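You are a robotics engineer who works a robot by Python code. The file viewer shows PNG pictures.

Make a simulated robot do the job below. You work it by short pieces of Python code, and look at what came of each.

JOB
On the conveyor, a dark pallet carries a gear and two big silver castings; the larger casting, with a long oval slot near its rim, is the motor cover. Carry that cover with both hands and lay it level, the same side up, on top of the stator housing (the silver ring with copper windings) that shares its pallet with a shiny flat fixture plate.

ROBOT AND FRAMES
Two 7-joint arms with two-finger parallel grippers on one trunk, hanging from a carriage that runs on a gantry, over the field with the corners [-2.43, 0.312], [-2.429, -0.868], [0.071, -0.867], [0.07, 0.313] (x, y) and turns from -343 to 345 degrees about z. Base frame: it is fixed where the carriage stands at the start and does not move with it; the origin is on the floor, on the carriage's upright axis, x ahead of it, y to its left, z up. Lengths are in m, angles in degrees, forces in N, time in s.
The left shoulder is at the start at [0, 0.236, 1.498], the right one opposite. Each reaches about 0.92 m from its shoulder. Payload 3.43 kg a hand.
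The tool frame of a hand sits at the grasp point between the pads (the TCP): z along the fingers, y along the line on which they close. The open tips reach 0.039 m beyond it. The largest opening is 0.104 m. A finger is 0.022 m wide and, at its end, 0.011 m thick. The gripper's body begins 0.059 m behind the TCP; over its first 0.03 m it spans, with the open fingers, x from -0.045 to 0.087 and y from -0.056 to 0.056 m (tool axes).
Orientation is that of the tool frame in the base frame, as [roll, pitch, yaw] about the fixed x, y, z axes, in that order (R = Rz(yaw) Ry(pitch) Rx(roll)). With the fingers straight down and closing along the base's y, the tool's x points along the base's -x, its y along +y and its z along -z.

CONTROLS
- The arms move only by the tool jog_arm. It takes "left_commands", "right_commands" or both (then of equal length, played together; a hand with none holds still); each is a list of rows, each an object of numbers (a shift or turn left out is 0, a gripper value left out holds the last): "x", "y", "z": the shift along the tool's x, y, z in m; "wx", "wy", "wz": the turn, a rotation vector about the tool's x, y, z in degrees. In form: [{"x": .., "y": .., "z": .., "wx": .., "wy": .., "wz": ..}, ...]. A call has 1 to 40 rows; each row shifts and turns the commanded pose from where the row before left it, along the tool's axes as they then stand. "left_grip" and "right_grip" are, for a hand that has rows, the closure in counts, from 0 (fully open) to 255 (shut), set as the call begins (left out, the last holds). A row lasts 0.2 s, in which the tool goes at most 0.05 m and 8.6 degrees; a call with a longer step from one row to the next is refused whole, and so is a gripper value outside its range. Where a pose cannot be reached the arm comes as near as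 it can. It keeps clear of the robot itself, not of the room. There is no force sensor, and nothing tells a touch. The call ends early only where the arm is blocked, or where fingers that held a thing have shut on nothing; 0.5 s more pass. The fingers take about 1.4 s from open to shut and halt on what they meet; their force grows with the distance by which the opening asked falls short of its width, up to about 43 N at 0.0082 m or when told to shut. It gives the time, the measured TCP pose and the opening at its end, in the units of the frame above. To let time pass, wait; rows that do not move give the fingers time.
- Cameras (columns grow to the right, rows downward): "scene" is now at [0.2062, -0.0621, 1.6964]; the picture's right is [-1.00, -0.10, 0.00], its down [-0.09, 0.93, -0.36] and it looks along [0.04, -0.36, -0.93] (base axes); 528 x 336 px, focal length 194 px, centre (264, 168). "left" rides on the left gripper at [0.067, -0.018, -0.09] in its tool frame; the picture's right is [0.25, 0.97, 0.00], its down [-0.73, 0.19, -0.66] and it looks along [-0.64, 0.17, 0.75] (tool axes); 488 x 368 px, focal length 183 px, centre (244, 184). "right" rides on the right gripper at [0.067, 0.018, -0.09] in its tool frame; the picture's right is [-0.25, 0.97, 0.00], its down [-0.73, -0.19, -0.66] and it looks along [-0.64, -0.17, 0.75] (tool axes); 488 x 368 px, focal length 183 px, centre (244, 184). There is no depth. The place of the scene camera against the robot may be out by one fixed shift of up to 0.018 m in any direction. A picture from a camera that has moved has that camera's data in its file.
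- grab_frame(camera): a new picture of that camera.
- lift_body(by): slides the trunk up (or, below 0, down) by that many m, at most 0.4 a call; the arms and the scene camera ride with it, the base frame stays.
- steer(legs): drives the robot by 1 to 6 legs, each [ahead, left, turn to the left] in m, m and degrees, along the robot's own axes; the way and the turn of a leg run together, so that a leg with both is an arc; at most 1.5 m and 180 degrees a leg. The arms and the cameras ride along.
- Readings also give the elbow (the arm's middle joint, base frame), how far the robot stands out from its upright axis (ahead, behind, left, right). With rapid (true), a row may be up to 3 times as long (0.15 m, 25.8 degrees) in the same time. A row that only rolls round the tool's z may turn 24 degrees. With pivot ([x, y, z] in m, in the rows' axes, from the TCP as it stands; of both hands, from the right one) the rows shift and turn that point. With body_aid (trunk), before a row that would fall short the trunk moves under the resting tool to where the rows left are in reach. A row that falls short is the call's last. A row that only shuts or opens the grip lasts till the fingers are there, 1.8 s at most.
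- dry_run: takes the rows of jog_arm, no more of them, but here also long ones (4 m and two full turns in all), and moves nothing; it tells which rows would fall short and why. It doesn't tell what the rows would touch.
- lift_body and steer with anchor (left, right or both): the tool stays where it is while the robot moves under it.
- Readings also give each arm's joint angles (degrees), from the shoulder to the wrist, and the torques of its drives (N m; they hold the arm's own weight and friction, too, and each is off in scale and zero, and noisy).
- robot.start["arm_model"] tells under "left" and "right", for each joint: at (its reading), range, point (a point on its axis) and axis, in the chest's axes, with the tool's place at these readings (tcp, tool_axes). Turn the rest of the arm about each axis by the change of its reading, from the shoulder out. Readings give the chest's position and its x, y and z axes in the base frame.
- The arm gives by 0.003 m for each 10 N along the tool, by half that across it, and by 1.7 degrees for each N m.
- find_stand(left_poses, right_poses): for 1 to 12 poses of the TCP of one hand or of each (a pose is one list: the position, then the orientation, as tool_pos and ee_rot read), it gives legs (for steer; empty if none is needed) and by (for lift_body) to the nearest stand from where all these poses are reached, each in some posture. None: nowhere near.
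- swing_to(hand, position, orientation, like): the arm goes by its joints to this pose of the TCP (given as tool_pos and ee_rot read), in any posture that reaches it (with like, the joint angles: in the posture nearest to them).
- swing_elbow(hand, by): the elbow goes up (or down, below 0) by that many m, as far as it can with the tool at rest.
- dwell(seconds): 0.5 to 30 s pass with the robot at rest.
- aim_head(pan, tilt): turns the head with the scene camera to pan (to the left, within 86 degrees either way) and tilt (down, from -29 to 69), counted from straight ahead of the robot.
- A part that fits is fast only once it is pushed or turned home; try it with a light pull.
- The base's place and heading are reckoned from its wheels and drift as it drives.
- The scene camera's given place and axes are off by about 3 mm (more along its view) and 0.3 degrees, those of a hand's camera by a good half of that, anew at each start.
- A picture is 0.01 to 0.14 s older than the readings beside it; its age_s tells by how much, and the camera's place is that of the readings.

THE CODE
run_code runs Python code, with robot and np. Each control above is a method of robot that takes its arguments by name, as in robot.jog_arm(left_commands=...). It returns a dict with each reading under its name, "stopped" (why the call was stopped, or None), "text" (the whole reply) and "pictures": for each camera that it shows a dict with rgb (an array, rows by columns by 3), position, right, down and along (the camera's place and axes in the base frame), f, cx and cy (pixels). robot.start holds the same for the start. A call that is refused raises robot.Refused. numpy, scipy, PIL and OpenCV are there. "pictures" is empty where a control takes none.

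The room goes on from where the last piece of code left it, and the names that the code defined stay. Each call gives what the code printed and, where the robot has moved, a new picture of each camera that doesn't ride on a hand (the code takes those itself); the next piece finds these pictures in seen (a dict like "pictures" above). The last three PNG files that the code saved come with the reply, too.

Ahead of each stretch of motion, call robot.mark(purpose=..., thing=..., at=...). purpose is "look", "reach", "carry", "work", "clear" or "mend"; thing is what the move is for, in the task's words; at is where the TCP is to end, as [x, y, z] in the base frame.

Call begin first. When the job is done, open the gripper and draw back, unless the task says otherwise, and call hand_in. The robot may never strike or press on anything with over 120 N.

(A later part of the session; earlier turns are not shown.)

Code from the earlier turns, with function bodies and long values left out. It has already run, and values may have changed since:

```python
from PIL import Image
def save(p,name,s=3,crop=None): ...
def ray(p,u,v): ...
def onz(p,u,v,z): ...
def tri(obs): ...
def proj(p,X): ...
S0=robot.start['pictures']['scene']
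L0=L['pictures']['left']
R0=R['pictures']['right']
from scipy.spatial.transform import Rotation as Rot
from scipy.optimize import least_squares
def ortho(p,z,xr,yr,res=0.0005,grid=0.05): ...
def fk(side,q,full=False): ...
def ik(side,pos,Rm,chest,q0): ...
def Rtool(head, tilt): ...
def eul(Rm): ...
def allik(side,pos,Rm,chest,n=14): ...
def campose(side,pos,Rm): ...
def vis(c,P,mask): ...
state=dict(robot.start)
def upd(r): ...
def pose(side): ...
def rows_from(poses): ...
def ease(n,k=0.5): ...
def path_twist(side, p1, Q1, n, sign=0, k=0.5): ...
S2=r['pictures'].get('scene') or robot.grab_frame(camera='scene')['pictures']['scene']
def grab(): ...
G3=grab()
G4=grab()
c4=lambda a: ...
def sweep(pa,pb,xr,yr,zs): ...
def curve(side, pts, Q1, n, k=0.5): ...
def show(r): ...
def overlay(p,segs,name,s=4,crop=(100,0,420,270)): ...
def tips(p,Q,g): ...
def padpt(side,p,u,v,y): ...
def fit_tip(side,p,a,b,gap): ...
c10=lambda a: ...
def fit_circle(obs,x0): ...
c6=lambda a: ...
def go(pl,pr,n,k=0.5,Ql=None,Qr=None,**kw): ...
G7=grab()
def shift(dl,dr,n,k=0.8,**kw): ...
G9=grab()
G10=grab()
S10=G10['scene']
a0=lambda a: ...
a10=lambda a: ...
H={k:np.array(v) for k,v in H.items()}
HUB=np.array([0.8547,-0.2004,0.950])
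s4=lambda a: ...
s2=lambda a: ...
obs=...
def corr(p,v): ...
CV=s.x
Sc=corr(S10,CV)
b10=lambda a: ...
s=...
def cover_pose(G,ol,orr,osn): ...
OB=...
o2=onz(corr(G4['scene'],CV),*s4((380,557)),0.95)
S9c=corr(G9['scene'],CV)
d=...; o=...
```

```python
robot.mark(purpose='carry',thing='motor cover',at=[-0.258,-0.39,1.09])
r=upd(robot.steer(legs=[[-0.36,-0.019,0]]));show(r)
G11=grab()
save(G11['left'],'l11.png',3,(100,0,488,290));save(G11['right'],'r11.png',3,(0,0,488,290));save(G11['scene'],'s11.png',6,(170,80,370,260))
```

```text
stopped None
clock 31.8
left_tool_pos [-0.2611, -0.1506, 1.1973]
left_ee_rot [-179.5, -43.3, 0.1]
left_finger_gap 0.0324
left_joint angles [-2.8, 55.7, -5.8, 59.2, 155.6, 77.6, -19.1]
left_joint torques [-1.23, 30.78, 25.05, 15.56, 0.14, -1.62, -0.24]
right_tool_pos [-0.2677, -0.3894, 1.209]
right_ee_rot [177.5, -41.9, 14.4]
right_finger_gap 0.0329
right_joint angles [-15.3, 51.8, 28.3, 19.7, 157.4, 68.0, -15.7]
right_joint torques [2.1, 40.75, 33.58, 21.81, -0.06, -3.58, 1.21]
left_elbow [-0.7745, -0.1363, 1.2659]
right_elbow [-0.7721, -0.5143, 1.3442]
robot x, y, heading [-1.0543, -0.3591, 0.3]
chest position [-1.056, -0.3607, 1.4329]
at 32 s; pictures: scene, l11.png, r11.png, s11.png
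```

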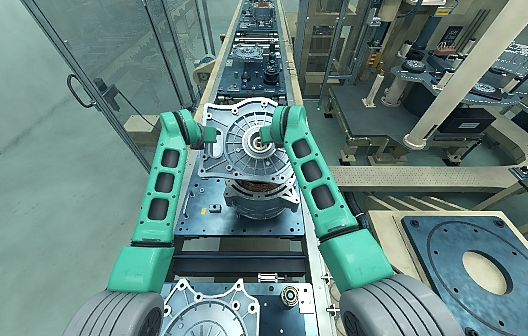

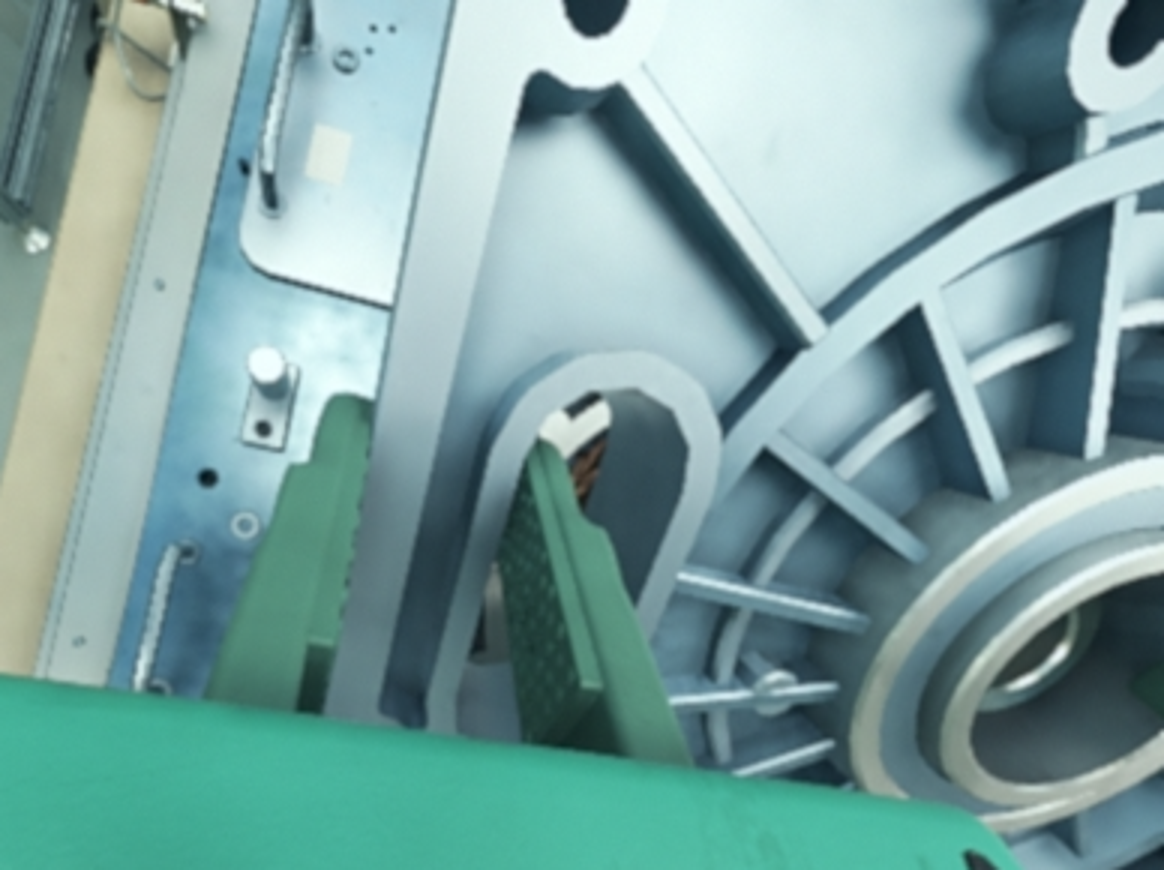

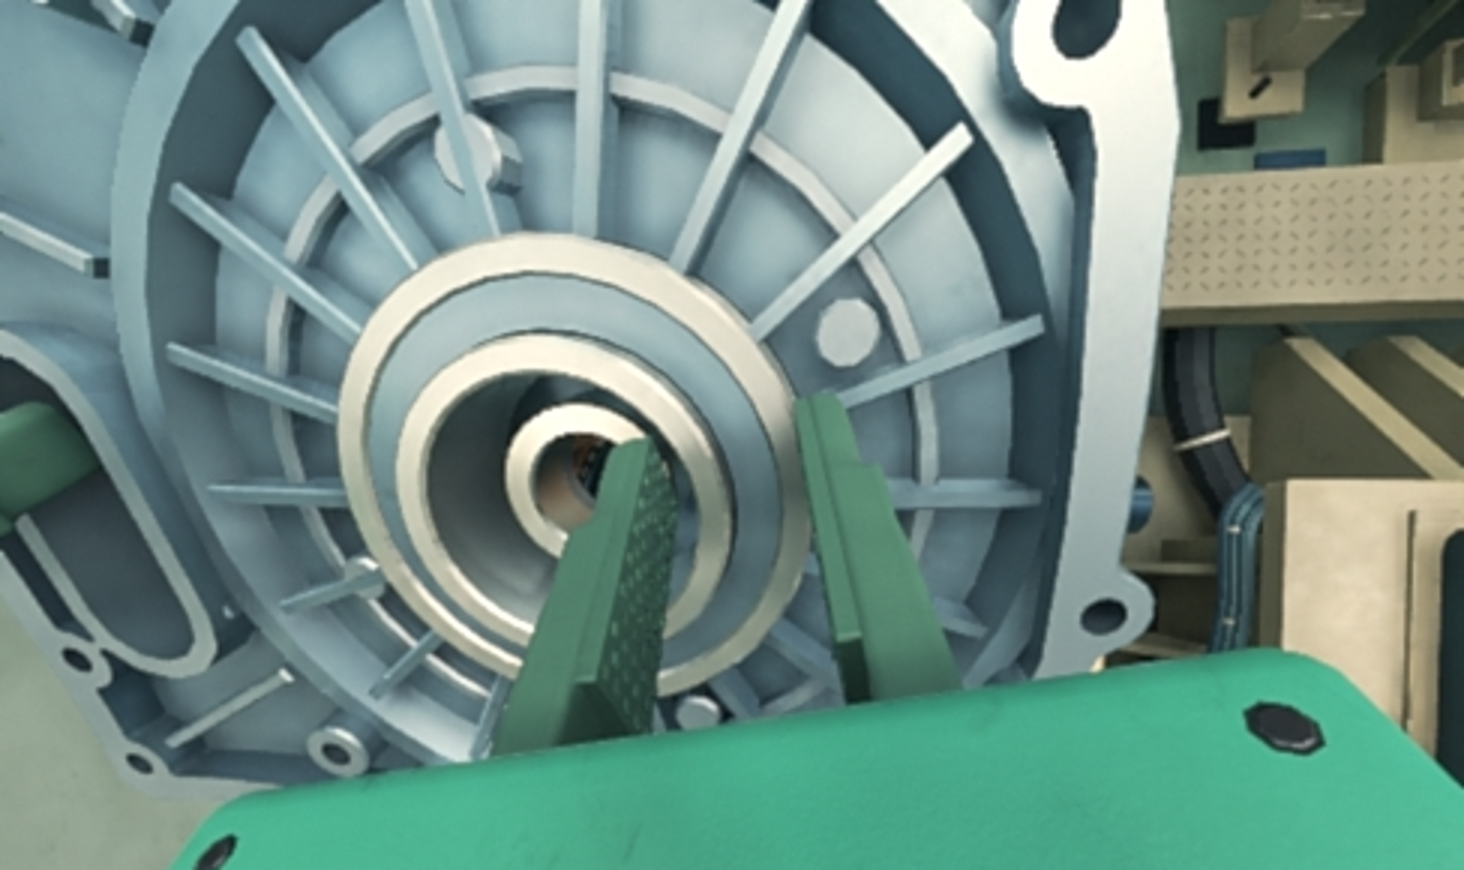

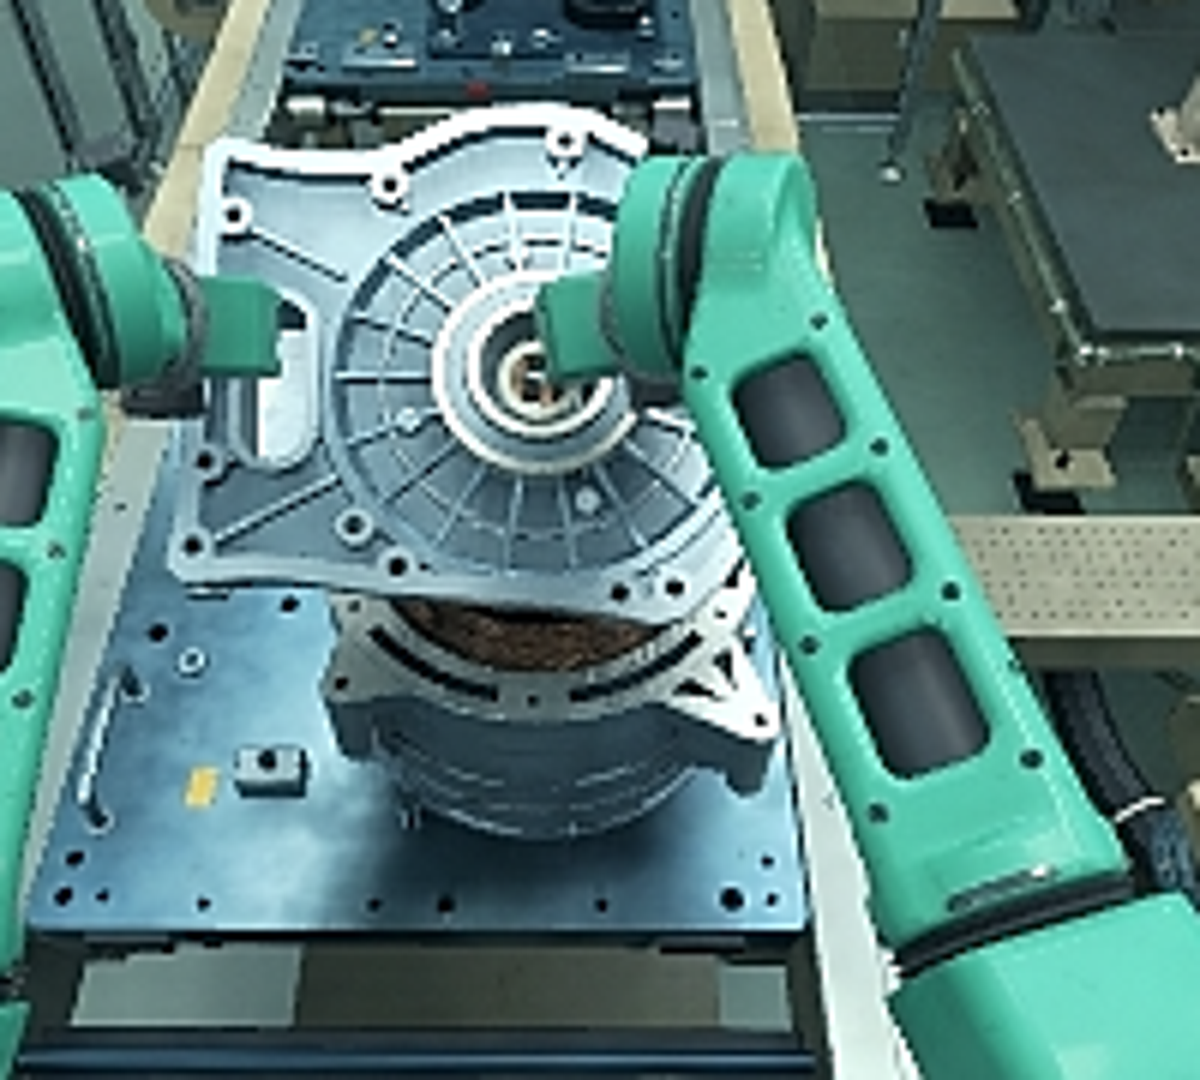

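```python
H['nearL']=np.array([0.7598,-0.0954,0.949])
OB11=(dict(),dict(l2=(77,660),nl=(139,763),nearL=(337,751),rb=(1103,616),fr=(1088,15)),dict(l1=(233,215),l3=(390,185),far=(566,139),l2=(204,460),nl=(192,544),nearL=(353,524),near=(398,566),nr1=(620,592),nr2=(675,587)))
cp=cover_pose(G11,*OB11);print(cp)
S11=corr(G11['scene'],CV)
for n,a,b in[('earL',(115,1207),(341,682)),('earR',(1145,1337),(761,719)),('h',(585,1270),(532,700)),('h2',(150,938),(354,606)),('h3',(1030,956),(721,613))]:
    print(n,tri([(Sc,*b10(a)),(S11,*s4(b))]),onz(Sc,*b10(a),1.027),onz(S11,*s4(b),1.027))
print('label',tri([(Sc,*a10((101,968))),(S11,*s4((201,787)))]))
Rc=Rot.from_rotvec(np.radians(cp[1]))
for k in('nl','near','nr1','nr2','far'): print(k,Rc.apply(H[k]-HUB+[-0.012,0,-0.044])+cp[0])
for s in('left','right'):
    p,Q=pose(s)
    for c in([-0.0105,0,0.021],[0.0105,0,0.021]): print(s,c,Rc.inv().apply(p+Q@np.array(c)-cp[0])+HUB)
G12=grab();print(np.abs(G12['right']['rgb'].astype(float)-G11['right']['rgb']).mean(),robot.grab_frame(camera='right')['text'])
save(G12['right'],'r12.png',6,(100,80,320,260));save(G12['left'],'l12.png',6,(330,130,488,300))
```

```text
(array([-0.266 , -0.3428,  1.1818]), array([  0.5916, -25.2087,   0.2127]), np.float64(2.131746866552234))
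earL (array([-0.3846, -0.2186,  1.0272]), [0.0009916411625280326, 0.0009916411625280213]) [-0.3845 -0.2196  1.027 ] [-0.3844 -0.2175  1.027 ]
earR (array([-0.4091, -0.4774,  1.0279]), [7.173298314382412e-05, 7.173298314370293e-05]) [-0.4091 -0.4777  1.027 ] [-0.4085 -0.4775  1.027 ]
h (array([-0.3967, -0.3384,  1.0278]), [0.0010912193677229442, 0.001091219367722868]) [-0.3967 -0.3395  1.027 ] [-0.3963 -0.3373  1.027 ]
h2 (array([-0.3258, -0.219 ,  1.0268]), [0.0006384260944006695, 0.000638426094400774]) [-0.3258 -0.2197  1.027 ] [-0.3258 -0.2184  1.027 ]
h3 (array([-0.3291, -0.46  ,  1.0269]), [0.0006713611763944058, 0.0006713611763945289]) [-0.329  -0.4607  1.027 ] [-0.3293 -0.4593  1.027 ]
label (array([-0.3659, -0.084 ,  0.8483]), [0.0005812261972133898, 0.0005812261972134201])
nl [-0.3566 -0.1476  1.0928]
near [-0.3649 -0.263   1.0875]
nr1 [-0.377  -0.3888  1.0804]
nr2 [-0.3724 -0.419   1.0821]
far [-0.1198 -0.3545  1.2019]
left [-0.0105, 0, 0.021] [ 0.8625 -0.0081  0.9366]
left [0.0105, 0, 0.021] [ 0.8824 -0.0081  0.9432]
right [-0.0105, 0, 0.021] [ 0.8606 -0.2463  0.9527]
right [0.0105, 0, 0.021] [ 0.8803 -0.2424  0.9589]
8.0164621198622 taken
at 32 s; pictures: r12.png, l12.png
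```

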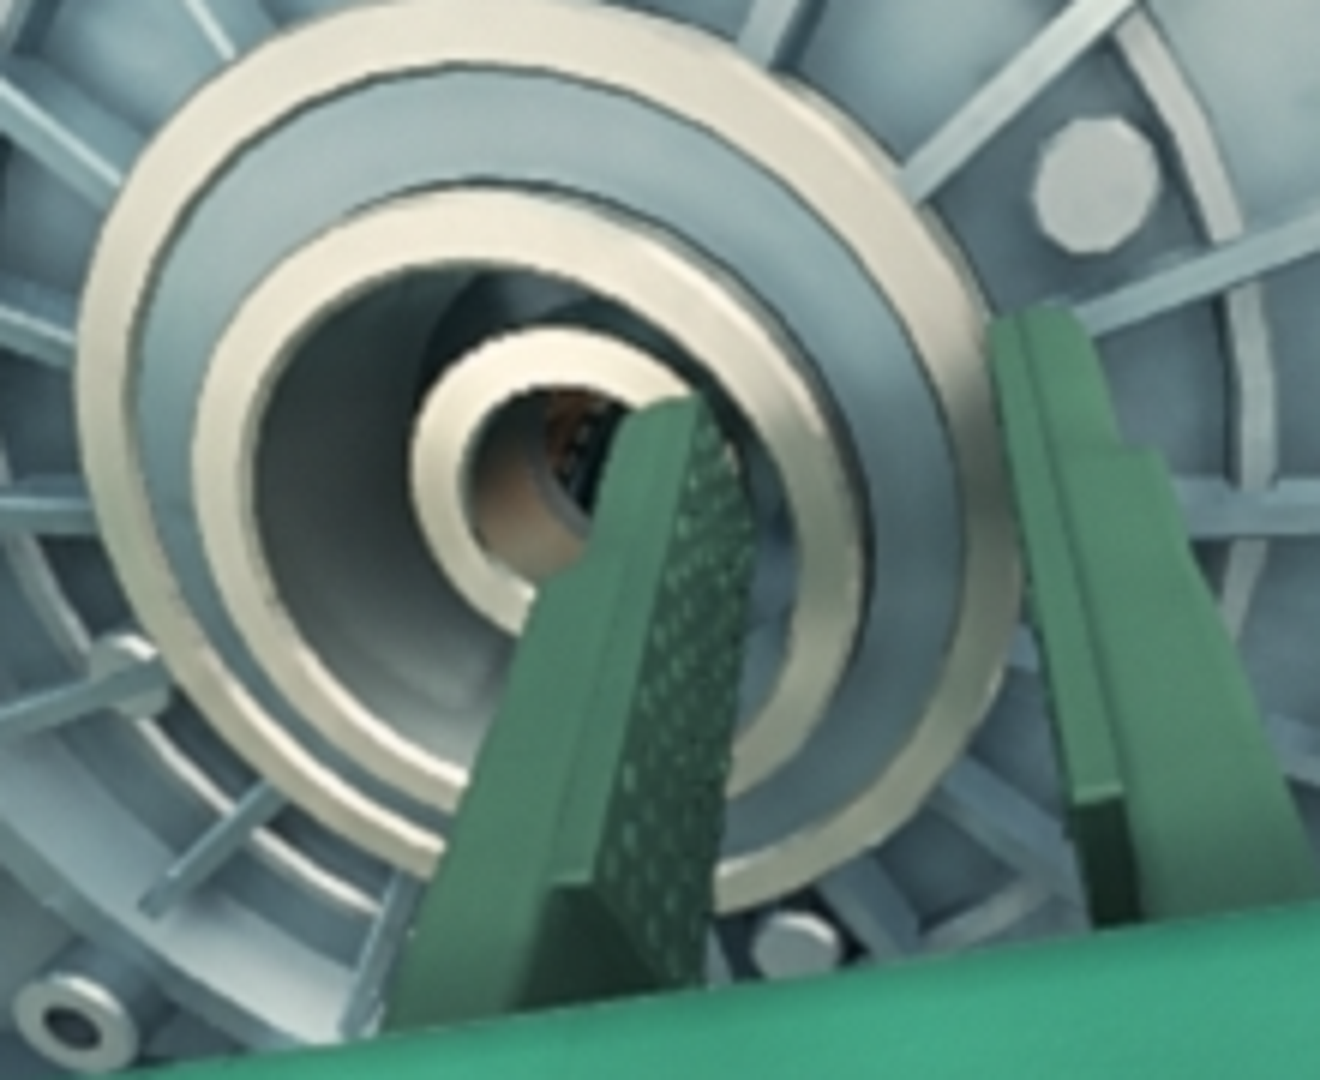

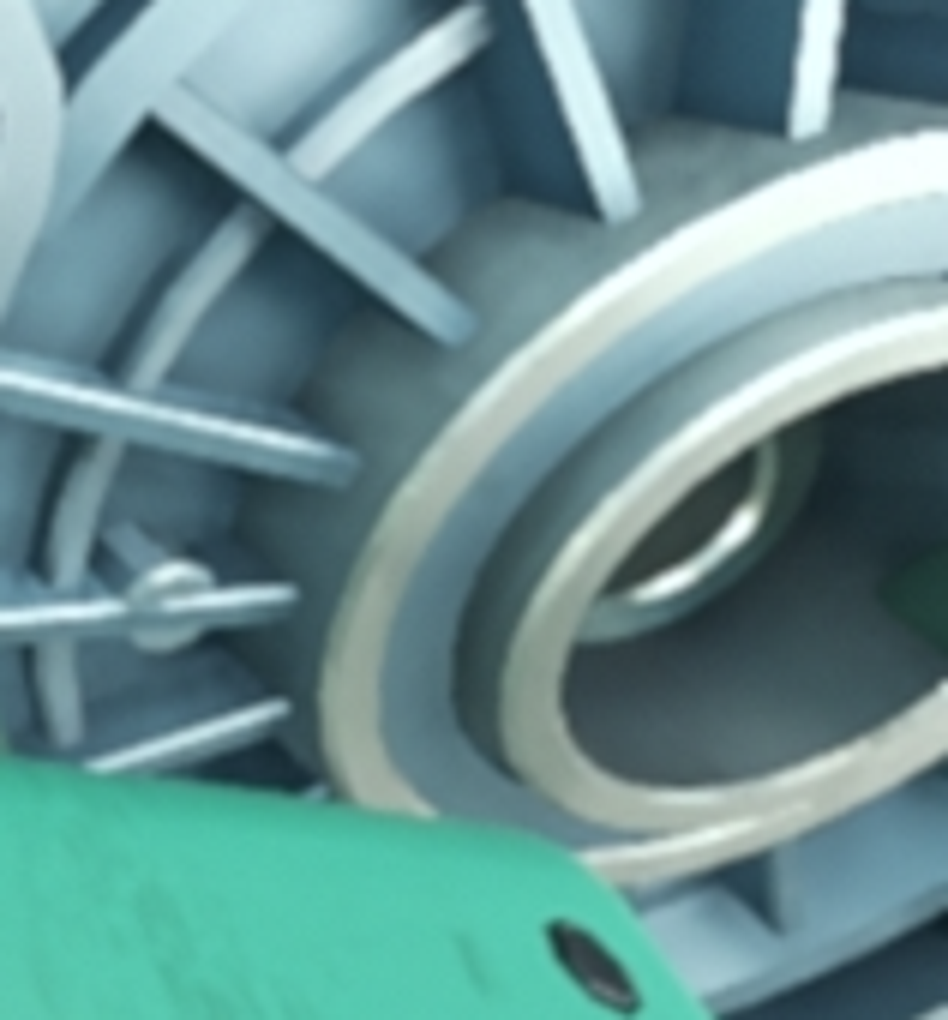

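```python
def rib(k): a=np.radians(20*k);return HUB+[0.1208*np.sin(a),-0.1208*np.cos(a),-0.011]
F=dict(H);F.update({k:rib(k) for k in range(-2,14)});F['boss']=np.array([0.8958,-0.2696,0.9413])
def pnp(p,ob,off=0):
    f=lambda v:np.concatenate([proj(p,Rot.from_rotvec(v[3:]).apply(F[k]-HUB)+v[:3])-(off+uv[0]/3,uv[1]/3) for k,uv in ob.items()])
    s=least_squares(f,np.r_[p['position']+[0.01,-0.2 if off else 0.06,-0.12],0,-0.2,0]);return s.x[:3],Rot.from_rotvec(s.x[3:]),np.abs(s.fun).max()
def tool_of(side,p):
    p0=np.array(robot.start[side+'_tool_pos']);Q0=Rot.from_euler('xyz',robot.start[side+'_ee_rot'],degrees=True).as_matrix();P=R0 if side=='right' else L0
    M=lambda c:np.stack([c['right'],c['down'],c['along']],1);D=M(p)@M(P).T
    return p['position']-D@(P['position']-p0),D@Q0
sets=[('G7',G7['right'],{'l3':(260,112),'fr':(1018,113),'boss':(845,364),0:(1074,527),1:(1036,353),2:(938,211),3:(803,121),4:(655,90),5:(514,112),6:(391,179),7:(294,279),8:(231,404),9:(206,537),10:(222,674)}),
('G10',G10['right'],{'l3':(238,80),'fr':(1025,107),'boss':(845,361),0:(1065,528),1:(1031,353),2:(939,205),3:(804,107),4:(653,67),5:(504,88),6:(377,155),7:(279,260),8:(218,389),9:(199,526),10:(222,661)}),
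('G11',G11['right'],{'l2':(77,660),'nl':(139,763),'nearL':(337,751),'rb':(1103,616),'boss':(848,332),0:(1041,495),1:(1041,322),2:(966,128),7:(242,32),8:(172,190),9:(167,350),10:(209,493),11:(281,605),12:(373,692)})]
for n,p,ob in sets:
    t,Rr,e=pnp(p,ob);pp,Q=tool_of('right',p);print(n,t,Rr.as_rotvec(degrees=True),round(e,1))
    for nm,c in(('in rear',[-0.0105,-0.0178,0.021]),('in front',[0.0114,-0.0178,0.021]),('out rear',[-0.0105,0.0152,0.021]),('out front',[0.0114,0.0152,0.021])):
        q=Rr.inv().apply(pp+Q@np.array(c)-t);print('   ',nm,q+HUB,round(np.hypot(*q[:2]),4))
setsL=[('G7',G7['left'],{'l1':(541,80),'l3':(920,125),5:(1083,242),6:(965,252),7:(852,319),8:(754,437),9:(712,601)}),
('G11',G11['left'],{6:(1128,195),7:(927,292),8:(772,428),9:(677,578),10:(668,700),11:(732,775)})]
for n,p,ob in setsL:
    t,Rr,e=pnp(p,ob,100);pp,Q=tool_of('left',p);print(n,t,Rr.as_rotvec(degrees=True),round(e,1))
    for nm,c in(('rear',[-0.007,0,0.018]),('front',[0.015,0,0.018])):
        q=Rr.inv().apply(pp+Q@np.array(c)-t);print('   ',nm,q+HUB)
```

```text
G7 [ 0.8532 -0.2001  0.9498] [-0.4669  0.2748  0.2518] 2.3
    in rear [ 0.8576 -0.2291  0.9409] 0.0289
    in front [ 0.873  -0.2262  0.9563] 0.0316
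    out rear [ 0.8638 -0.2616  0.9411] 0.0618
    out front [ 0.8791 -0.2586  0.9564] 0.0631
G10 [ 0.0965 -0.3244  1.1968] [-0.0329 -1.4124 -0.4309] 2.2
    in rear [ 0.8563 -0.23    0.9422] 0.0297
    in front [ 0.8724 -0.2265  0.9567] 0.0316
    out rear [ 0.863  -0.2623  0.9426] 0.0625
    out front [ 0.8791 -0.2589  0.957 ] 0.0633
G11 [-0.2506 -0.3407  1.1851] [  0.1375 -21.2763  -5.5069] 31.6
    in rear [ 0.8413 -0.2343  0.9542] 0.0364
    in front [ 0.8609 -0.2285  0.9621] 0.0287
    out rear [ 0.8515 -0.2656  0.9522] 0.0653
    out front [ 0.871  -0.2598  0.96  ] 0.0616
G7 [ 0.8591 -0.2038  0.9452] [ 0.3782 -2.5823  1.4105] 2.2
    rear [ 0.8675 -0.0056  0.9324]
    front [ 0.8839 -0.0058  0.947 ]
G11 [-0.2569 -0.3522  1.196 ] [-11.4004 -25.797    4.4675] 7.9
    rear [0.8751 0.0007 0.9681]
    front [ 0.8959 -0.0029  0.9744]
at 32 s; pictures: none, as the robot has not moved
```

```python
ob={'l2':(77,660),'nl':(139,763),'nearL':(337,751),'rb':(1103,616),'boss':(848,332),0:(1041,495),1:(1041,322),2:(966,128),6:(242,32),7:(172,190),8:(167,350),9:(209,493),10:(281,605),11:(373,692)}
p=G11['right'];t,Rr,e=pnp(p,ob);pp,Q=tool_of('right',p);print(t,Rr.as_rotvec(degrees=True),round(e,1))
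for nm,c in(('in rear',[-0.0105,-0.0178,0.021]),('in front',[0.0114,-0.0178,0.021]),('out rear',[-0.0105,0.0152,0.021]),('out front',[0.0114,0.0152,0.021])):
    q=Rr.inv().apply(pp+Q@np.array(c)-t);print('   ',nm,q+HUB,round(np.hypot(*q[:2]),4))
pp,Q=pose('left')
for c in([-0.0105,0,0.021],[0.0105,0,0.021]): print(Rr.inv().apply(pp+Q@np.array(c)-t)+HUB)
T11,R11=t,Rr
for P in([0.728,-0.005],[0.725,-0.12],[0.716,-0.2],[0.706,-0.26],[0.71,-0.285],[0.75,-0.31]):
    w=Rr.apply(np.r_[P,0.906]-HUB)+t;print(P,w,round(np.hypot(w[0]+0.2585,w[1]+0.34),3))
```

```text
[-0.2648 -0.3429  1.182 ] [  0.827  -25.2843   0.4436] 2.0
    in rear [ 0.8527 -0.2305  0.9531] 0.0302
    in front [ 0.8732 -0.2264  0.9594] 0.032
    out rear [ 0.8595 -0.2628  0.9515] 0.0626
    out front [ 0.8801 -0.2587  0.9579] 0.0636
[ 0.862  -0.0081  0.936 ]
[ 0.8819 -0.0081  0.9425]
[0.728, -0.005] [-0.3627 -0.1474  1.0905] 0.219
[0.725, -0.12] [-0.3642 -0.2624  1.0878] 0.131
[0.716, -0.2] [-0.3715 -0.3424  1.083 ] 0.113
[0.706, -0.26] [-0.3799 -0.4025  1.078 ] 0.136
[0.71, -0.285] [-0.376  -0.4275  1.0794] 0.146
[0.75, -0.31] [-0.3395 -0.4523  1.0961] 0.138
at 32 s; pictures: none, as the robot has not moved
```

```python
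CQ={'left':Rot.from_euler('xyz',[179.9,-43.8,0.6],degrees=True).as_matrix(),'right':Rot.from_euler('xyz',[-179.9,-43.6,9.8],degrees=True).as_matrix()}
def rigid(side,d,ang,piv,n,k=1.0,p0=None,Q0=None):
    p0=pose(side)[0] if p0 is None else p0;Q0=CQ[side] if Q0 is None else Q0;out=[]
    for s in ease(n,k):
        D=Rot.from_euler('y',ang*s,degrees=True).as_matrix();out.append((piv+D@(p0-piv)+np.array(d)*s,D@Q0))
    return out
d1=np.array([-0.031,0,-0.057]);piv=np.array([-0.405,-0.37,1.027])
P1={s:rigid(s,d1,0,piv,14) for s in CQ}
for ang in(10,13,16):
    P2={s:rigid(s,[0,0,0],ang,piv,10,p0=P1[s][-1][0]) for s in CQ}
    print(ang,[ (P2[s][-1][0],*ik(s,*P2[s][-1],np.array(state['chest position']),np.array(state[s+'_joint angles']))) for s in CQ])
    print(robot.dry_run(left_commands=rows_from(P1['left'])+rows_from(P2['left']),right_commands=rows_from(P1['right'])+rows_from(P2['right']))['text'])
dd=robot.dry_run(left_commands=rows_from(P1['left']),right_commands=rows_from(P1['right']))['text'];print(dd)
if 'every row' in dd:
    robot.mark(purpose='carry',thing='motor cover',at=[-0.265,-0.389,1.095])
    r=upd(robot.jog_arm(left_commands=rows_from(P1['left']),right_commands=rows_from(P1['right'])));show(r)
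    G13=grab()
    save(G13['left'],'l.png',3,(100,0,488,290));save(G13['right'],'r.png',3,(0,0,488,290));save(G13['scene'],'s.png',6,(170,80,370,260))
```

```text
10 [(array([-0.2741, -0.1506,  1.119 ]), array([ -2.3359,  58.737 ,  -9.3291,  50.0558, 156.3313,  77.5808,
       -18.7936]), np.float64(6.351043133955443e-05)), (array([-0.2786, -0.3894,  1.1316]), array([-15.3709,  62.4677,  12.1621,  14.7474, 160.2286,  65.2346,
       -10.9147]), np.float64(0.00030714828561623545))]
every row is in reach
13 [(array([-0.2695, -0.1506,  1.112 ]), array([ -2.2873,  64.6531, -10.9113,  41.6296, 156.9366,  76.22  ,
       -18.3143]), np.float64(0.0001880367794126676)), (array([-0.2733, -0.3894,  1.1249]), array([-15.0485,  79.8906, -13.0671,  18.7497, 161.7218,  63.6966,
       -10.8312]), np.float64(3.8918211284234494))]
every row is in reach
16 [(array([-0.2652, -0.1506,  1.1048]), array([ -2.241 ,  74.9893, -12.9897,  25.5246, 159.0454,  70.2453,
       -16.1709]), np.float64(0.001385684762365443)), (array([-0.2684, -0.3894,  1.1179]), array([-14.7429,  79.7477, -13.0709,  18.7515, 162.1121,  65.6306,
       -11.9161]), np.float64(16.360330999564717))]
right hand would fall short: row 22, 23 (row 22: the arm is stretched; short by 0.007 m and 2.0 degrees; no clear posture reaches the last pose from here; with body_aid the robot looks for a place from which the rows are in reach)
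every row is in reach
stopped None
clock 35.0
left_tool_pos [-0.2941, -0.1532, 1.1409]
left_ee_rot [-179.0, -42.4, -0.8]
left_finger_gap 0.0324
left_joint angles [-3.2, 45.8, -5.1, 67.0, 155.6, 76.9, -18.9]
left_joint torques [3.18, 30.68, 25.35, 15.92, -0.62, -2.3, -0.06]
right_tool_pos [-0.3025, -0.3911, 1.1506]
right_ee_rot [176.7, -41.1, 15.6]
right_finger_gap 0.0326
right_joint angles [-15.9, 36.5, 35.7, 27.2, 156.8, 68.5, -15.9]
right_joint torques [4.44, 34.68, 30.75, 20.21, -0.9, -3.05, 0.94]
left_elbow [-0.8077, -0.1369, 1.2234]
right_elbow [-0.8024, -0.5227, 1.2886]
robot x, y, heading [-1.0547, -0.3591, 0.3]
chest position [-1.0561, -0.3607, 1.433]
at 35 s; pictures: scene, l.png, r.png, s.png
```

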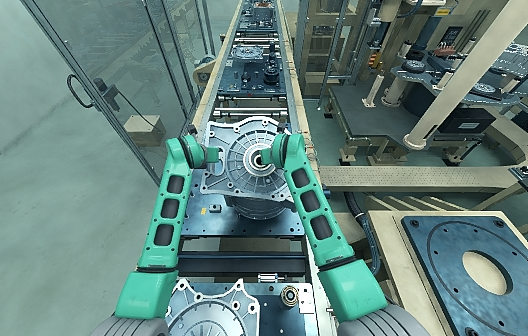

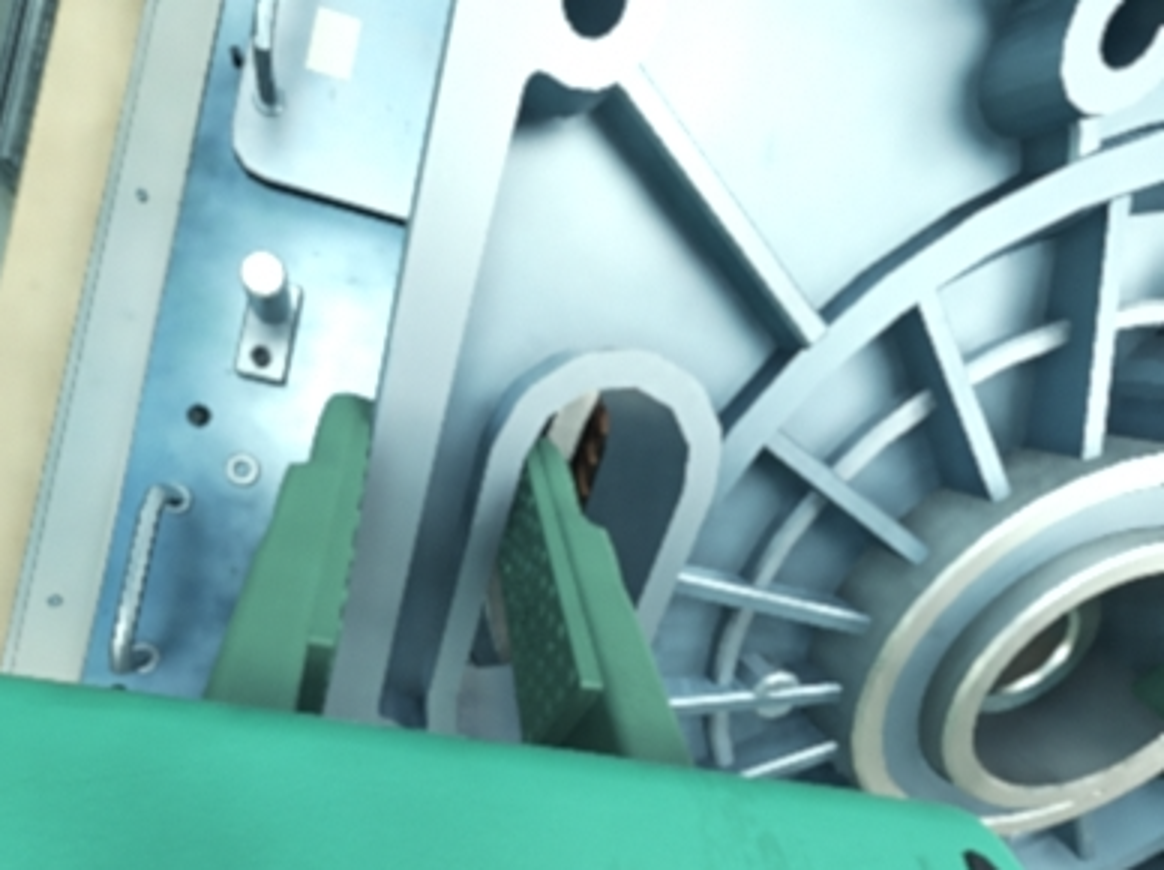

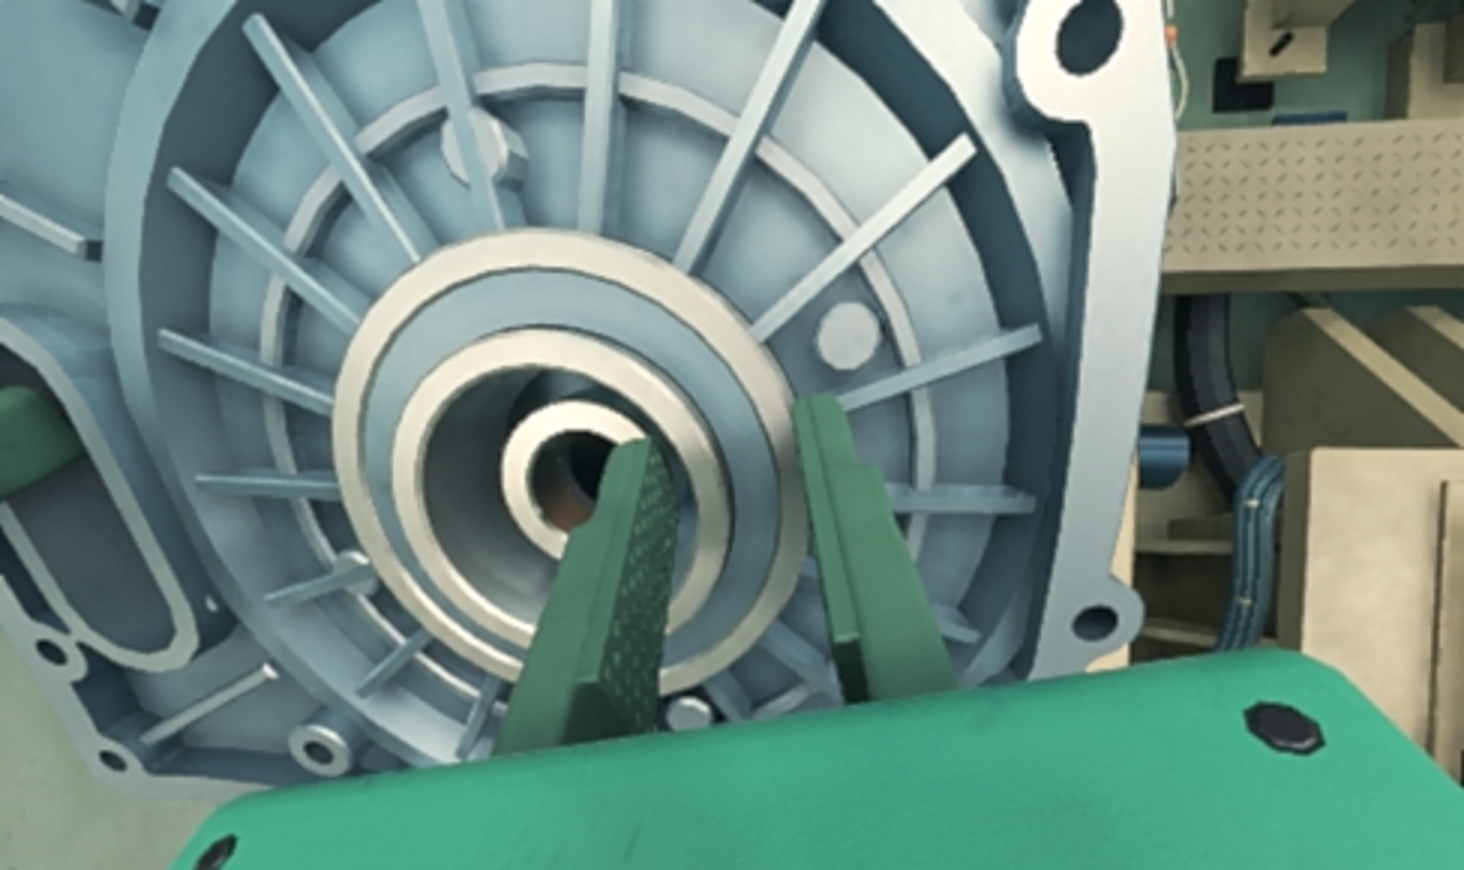

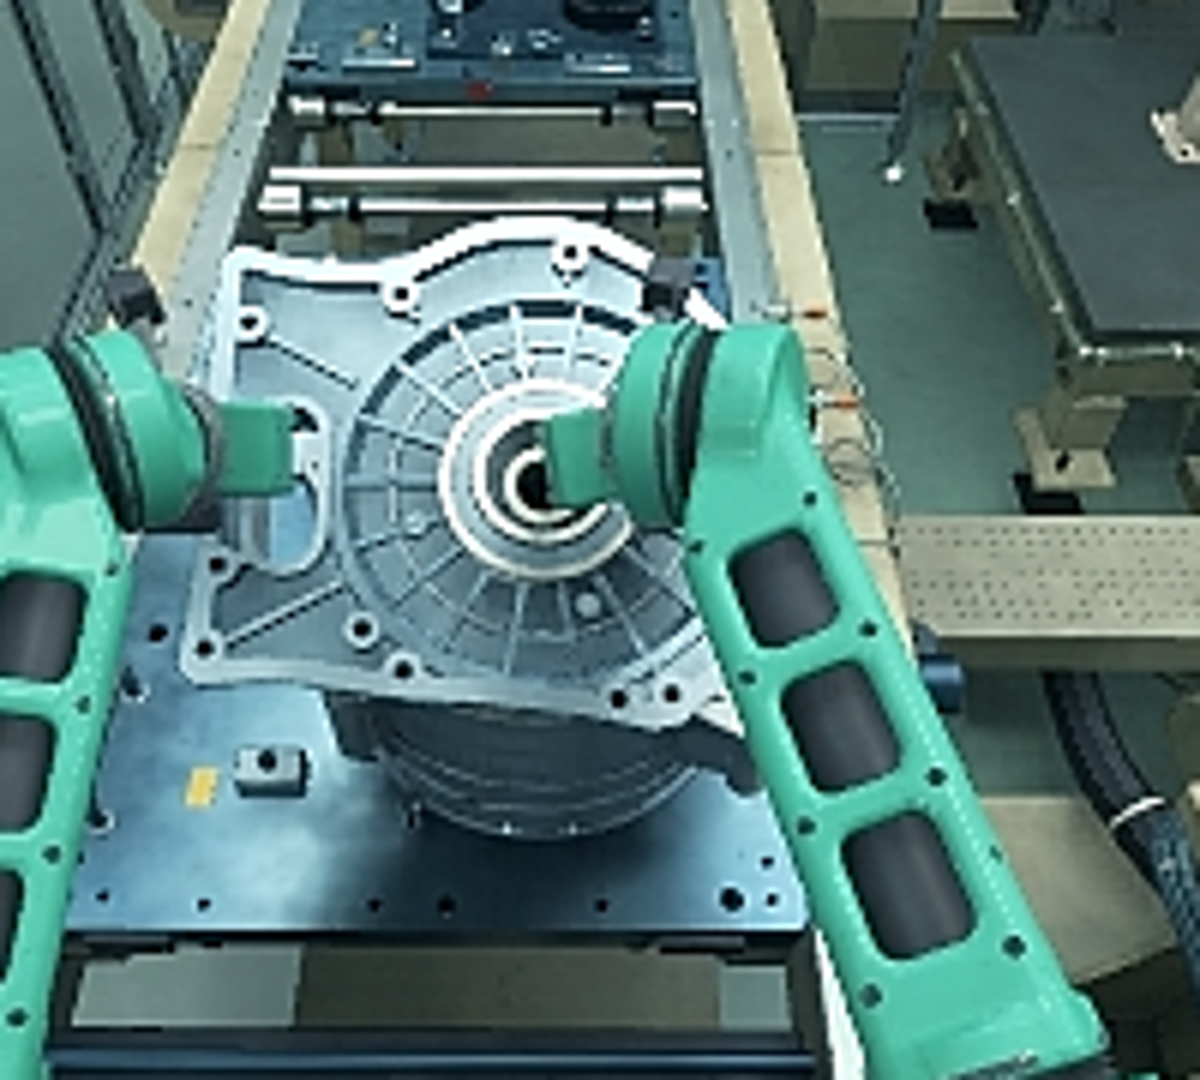

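```python
ob={'l2':(52,652),'nl':(113,760),'nearL':(319,751),'rb':(1095,622),'fr':(1088,35),'boss':(848,335),0:(1033,499),1:(1037,331),2:(970,141),6:(250,18),7:(168,175),8:(159,337),9:(196,483),10:(266,597),11:(359,692)}
p=G13['right'];t,Rr,e=pnp(p,ob);pp,Q=tool_of('right',p);print(t,Rr.as_rotvec(degrees=True),round(e,1))
for nm,c in(('in rear',[-0.0105,-0.0178,0.021]),('in front',[0.0114,-0.0178,0.021]),('out rear',[-0.0105,0.0152,0.021])):
    q=Rr.inv().apply(pp+Q@np.array(c)-t);print('   ',nm,q+HUB,round(np.hypot(*q[:2]),4))
for P in([0.728,-0.005],[0.727,-0.08],[0.725,-0.12],[0.716,-0.2],[0.706,-0.26],[0.71,-0.285],[0.75,-0.31]):
    w=Rr.apply(np.r_[P,0.906]-HUB)+t;print(P,w,round(np.hypot(w[0]+0.2585,w[1]+0.34),3))
print(cover_pose(G13,{},{k:ob[k] for k in('l2','nl','nearL','rb','fr')},dict(l1=(249,322),l3=(401,293),far=(571,252),l2=(217,564),nl=(204,647),nearL=(362,628),near=(403,668),nr1=(619,698),nr2=(672,693))))
T13,R13=t,Rr
```

```text
[-0.2986 -0.3447  1.1257] [  1.4746 -23.9627   0.0711] 1.9
    in rear [ 0.8526 -0.2307  0.9536] 0.0303
    in front [ 0.873  -0.226   0.9601] 0.0314
    out rear [ 0.8604 -0.2627  0.9527] 0.0626
[0.728, -0.005] [-0.3978 -0.1477  1.0389] 0.237
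[0.727, -0.08] [-0.3982 -0.2227  1.0366] 0.182
[0.725, -0.12] [-0.3998 -0.2627  1.0348] 0.161
[0.716, -0.2] [-0.4075 -0.3426  1.0292] 0.149
[0.706, -0.26] [-0.4162 -0.4025  1.0236] 0.17
[0.71, -0.285] [-0.4124 -0.4276  1.0246] 0.177
[0.75, -0.31] [-0.3757 -0.4527  1.0402] 0.163
(array([-0.2995, -0.3447,  1.1255]), array([  1.0165, -23.4526,  -0.1521]), np.float64(2.3757653787317565))
at 35 s; pictures: none, as the robot has not moved
```

```python
piv=np.array([-0.409,-0.37,1.027])
P2={s:rigid(s,[0,0,-0.004 if s=='left' else -0.002],12,piv,12) for s in CQ}
dd=robot.dry_run(left_commands=rows_from(P2['left']),right_commands=rows_from(P2['right']))['text'];print(dd)
if 'every row' in dd:
    r=upd(robot.jog_arm(left_commands=rows_from(P2['left']),right_commands=rows_from(P2['right'])));show(r)
    CQ={s:P2[s][-1][1] for s in CQ}
    G14=grab()
    save(G14['left'],'l.png',3,(100,0,488,290));save(G14['right'],'r.png',3,(0,0,488,290));save(G14['scene'],'s.png',6,(170,80,370,260))
```

```text
every row is in reach
stopped None
clock 38.1
left_tool_pos [-0.273, -0.1524, 1.1103]
left_ee_rot [-179.0, -31.0, -1.0]
left_finger_gap 0.0324
left_joint angles [-2.8, 62.5, -8.9, 42.9, 156.5, 77.1, -19.8]
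left_joint torques [4.47, 33.62, 25.64, 15.56, -1.09, -2.02, 0.19]
right_tool_pos [-0.2821, -0.3907, 1.1236]
right_ee_rot [179.8, -29.9, 13.4]
right_finger_gap 0.0319
right_joint angles [-14.8, 70.7, 2.0, 14.9, 160.1, 67.5, -16.2]
right_joint torques [5.89, 38.5, 29.1, 18.24, -1.03, -2.18, 0.97]
left_elbow [-0.7617, -0.1377, 1.2889]
right_elbow [-0.7472, -0.5133, 1.3649]
robot x, y, heading [-1.0547, -0.3591, 0.3]
chest position [-1.0557, -0.3607, 1.4299]
at 38 s; pictures: scene, l.png, r.png, s.png
```

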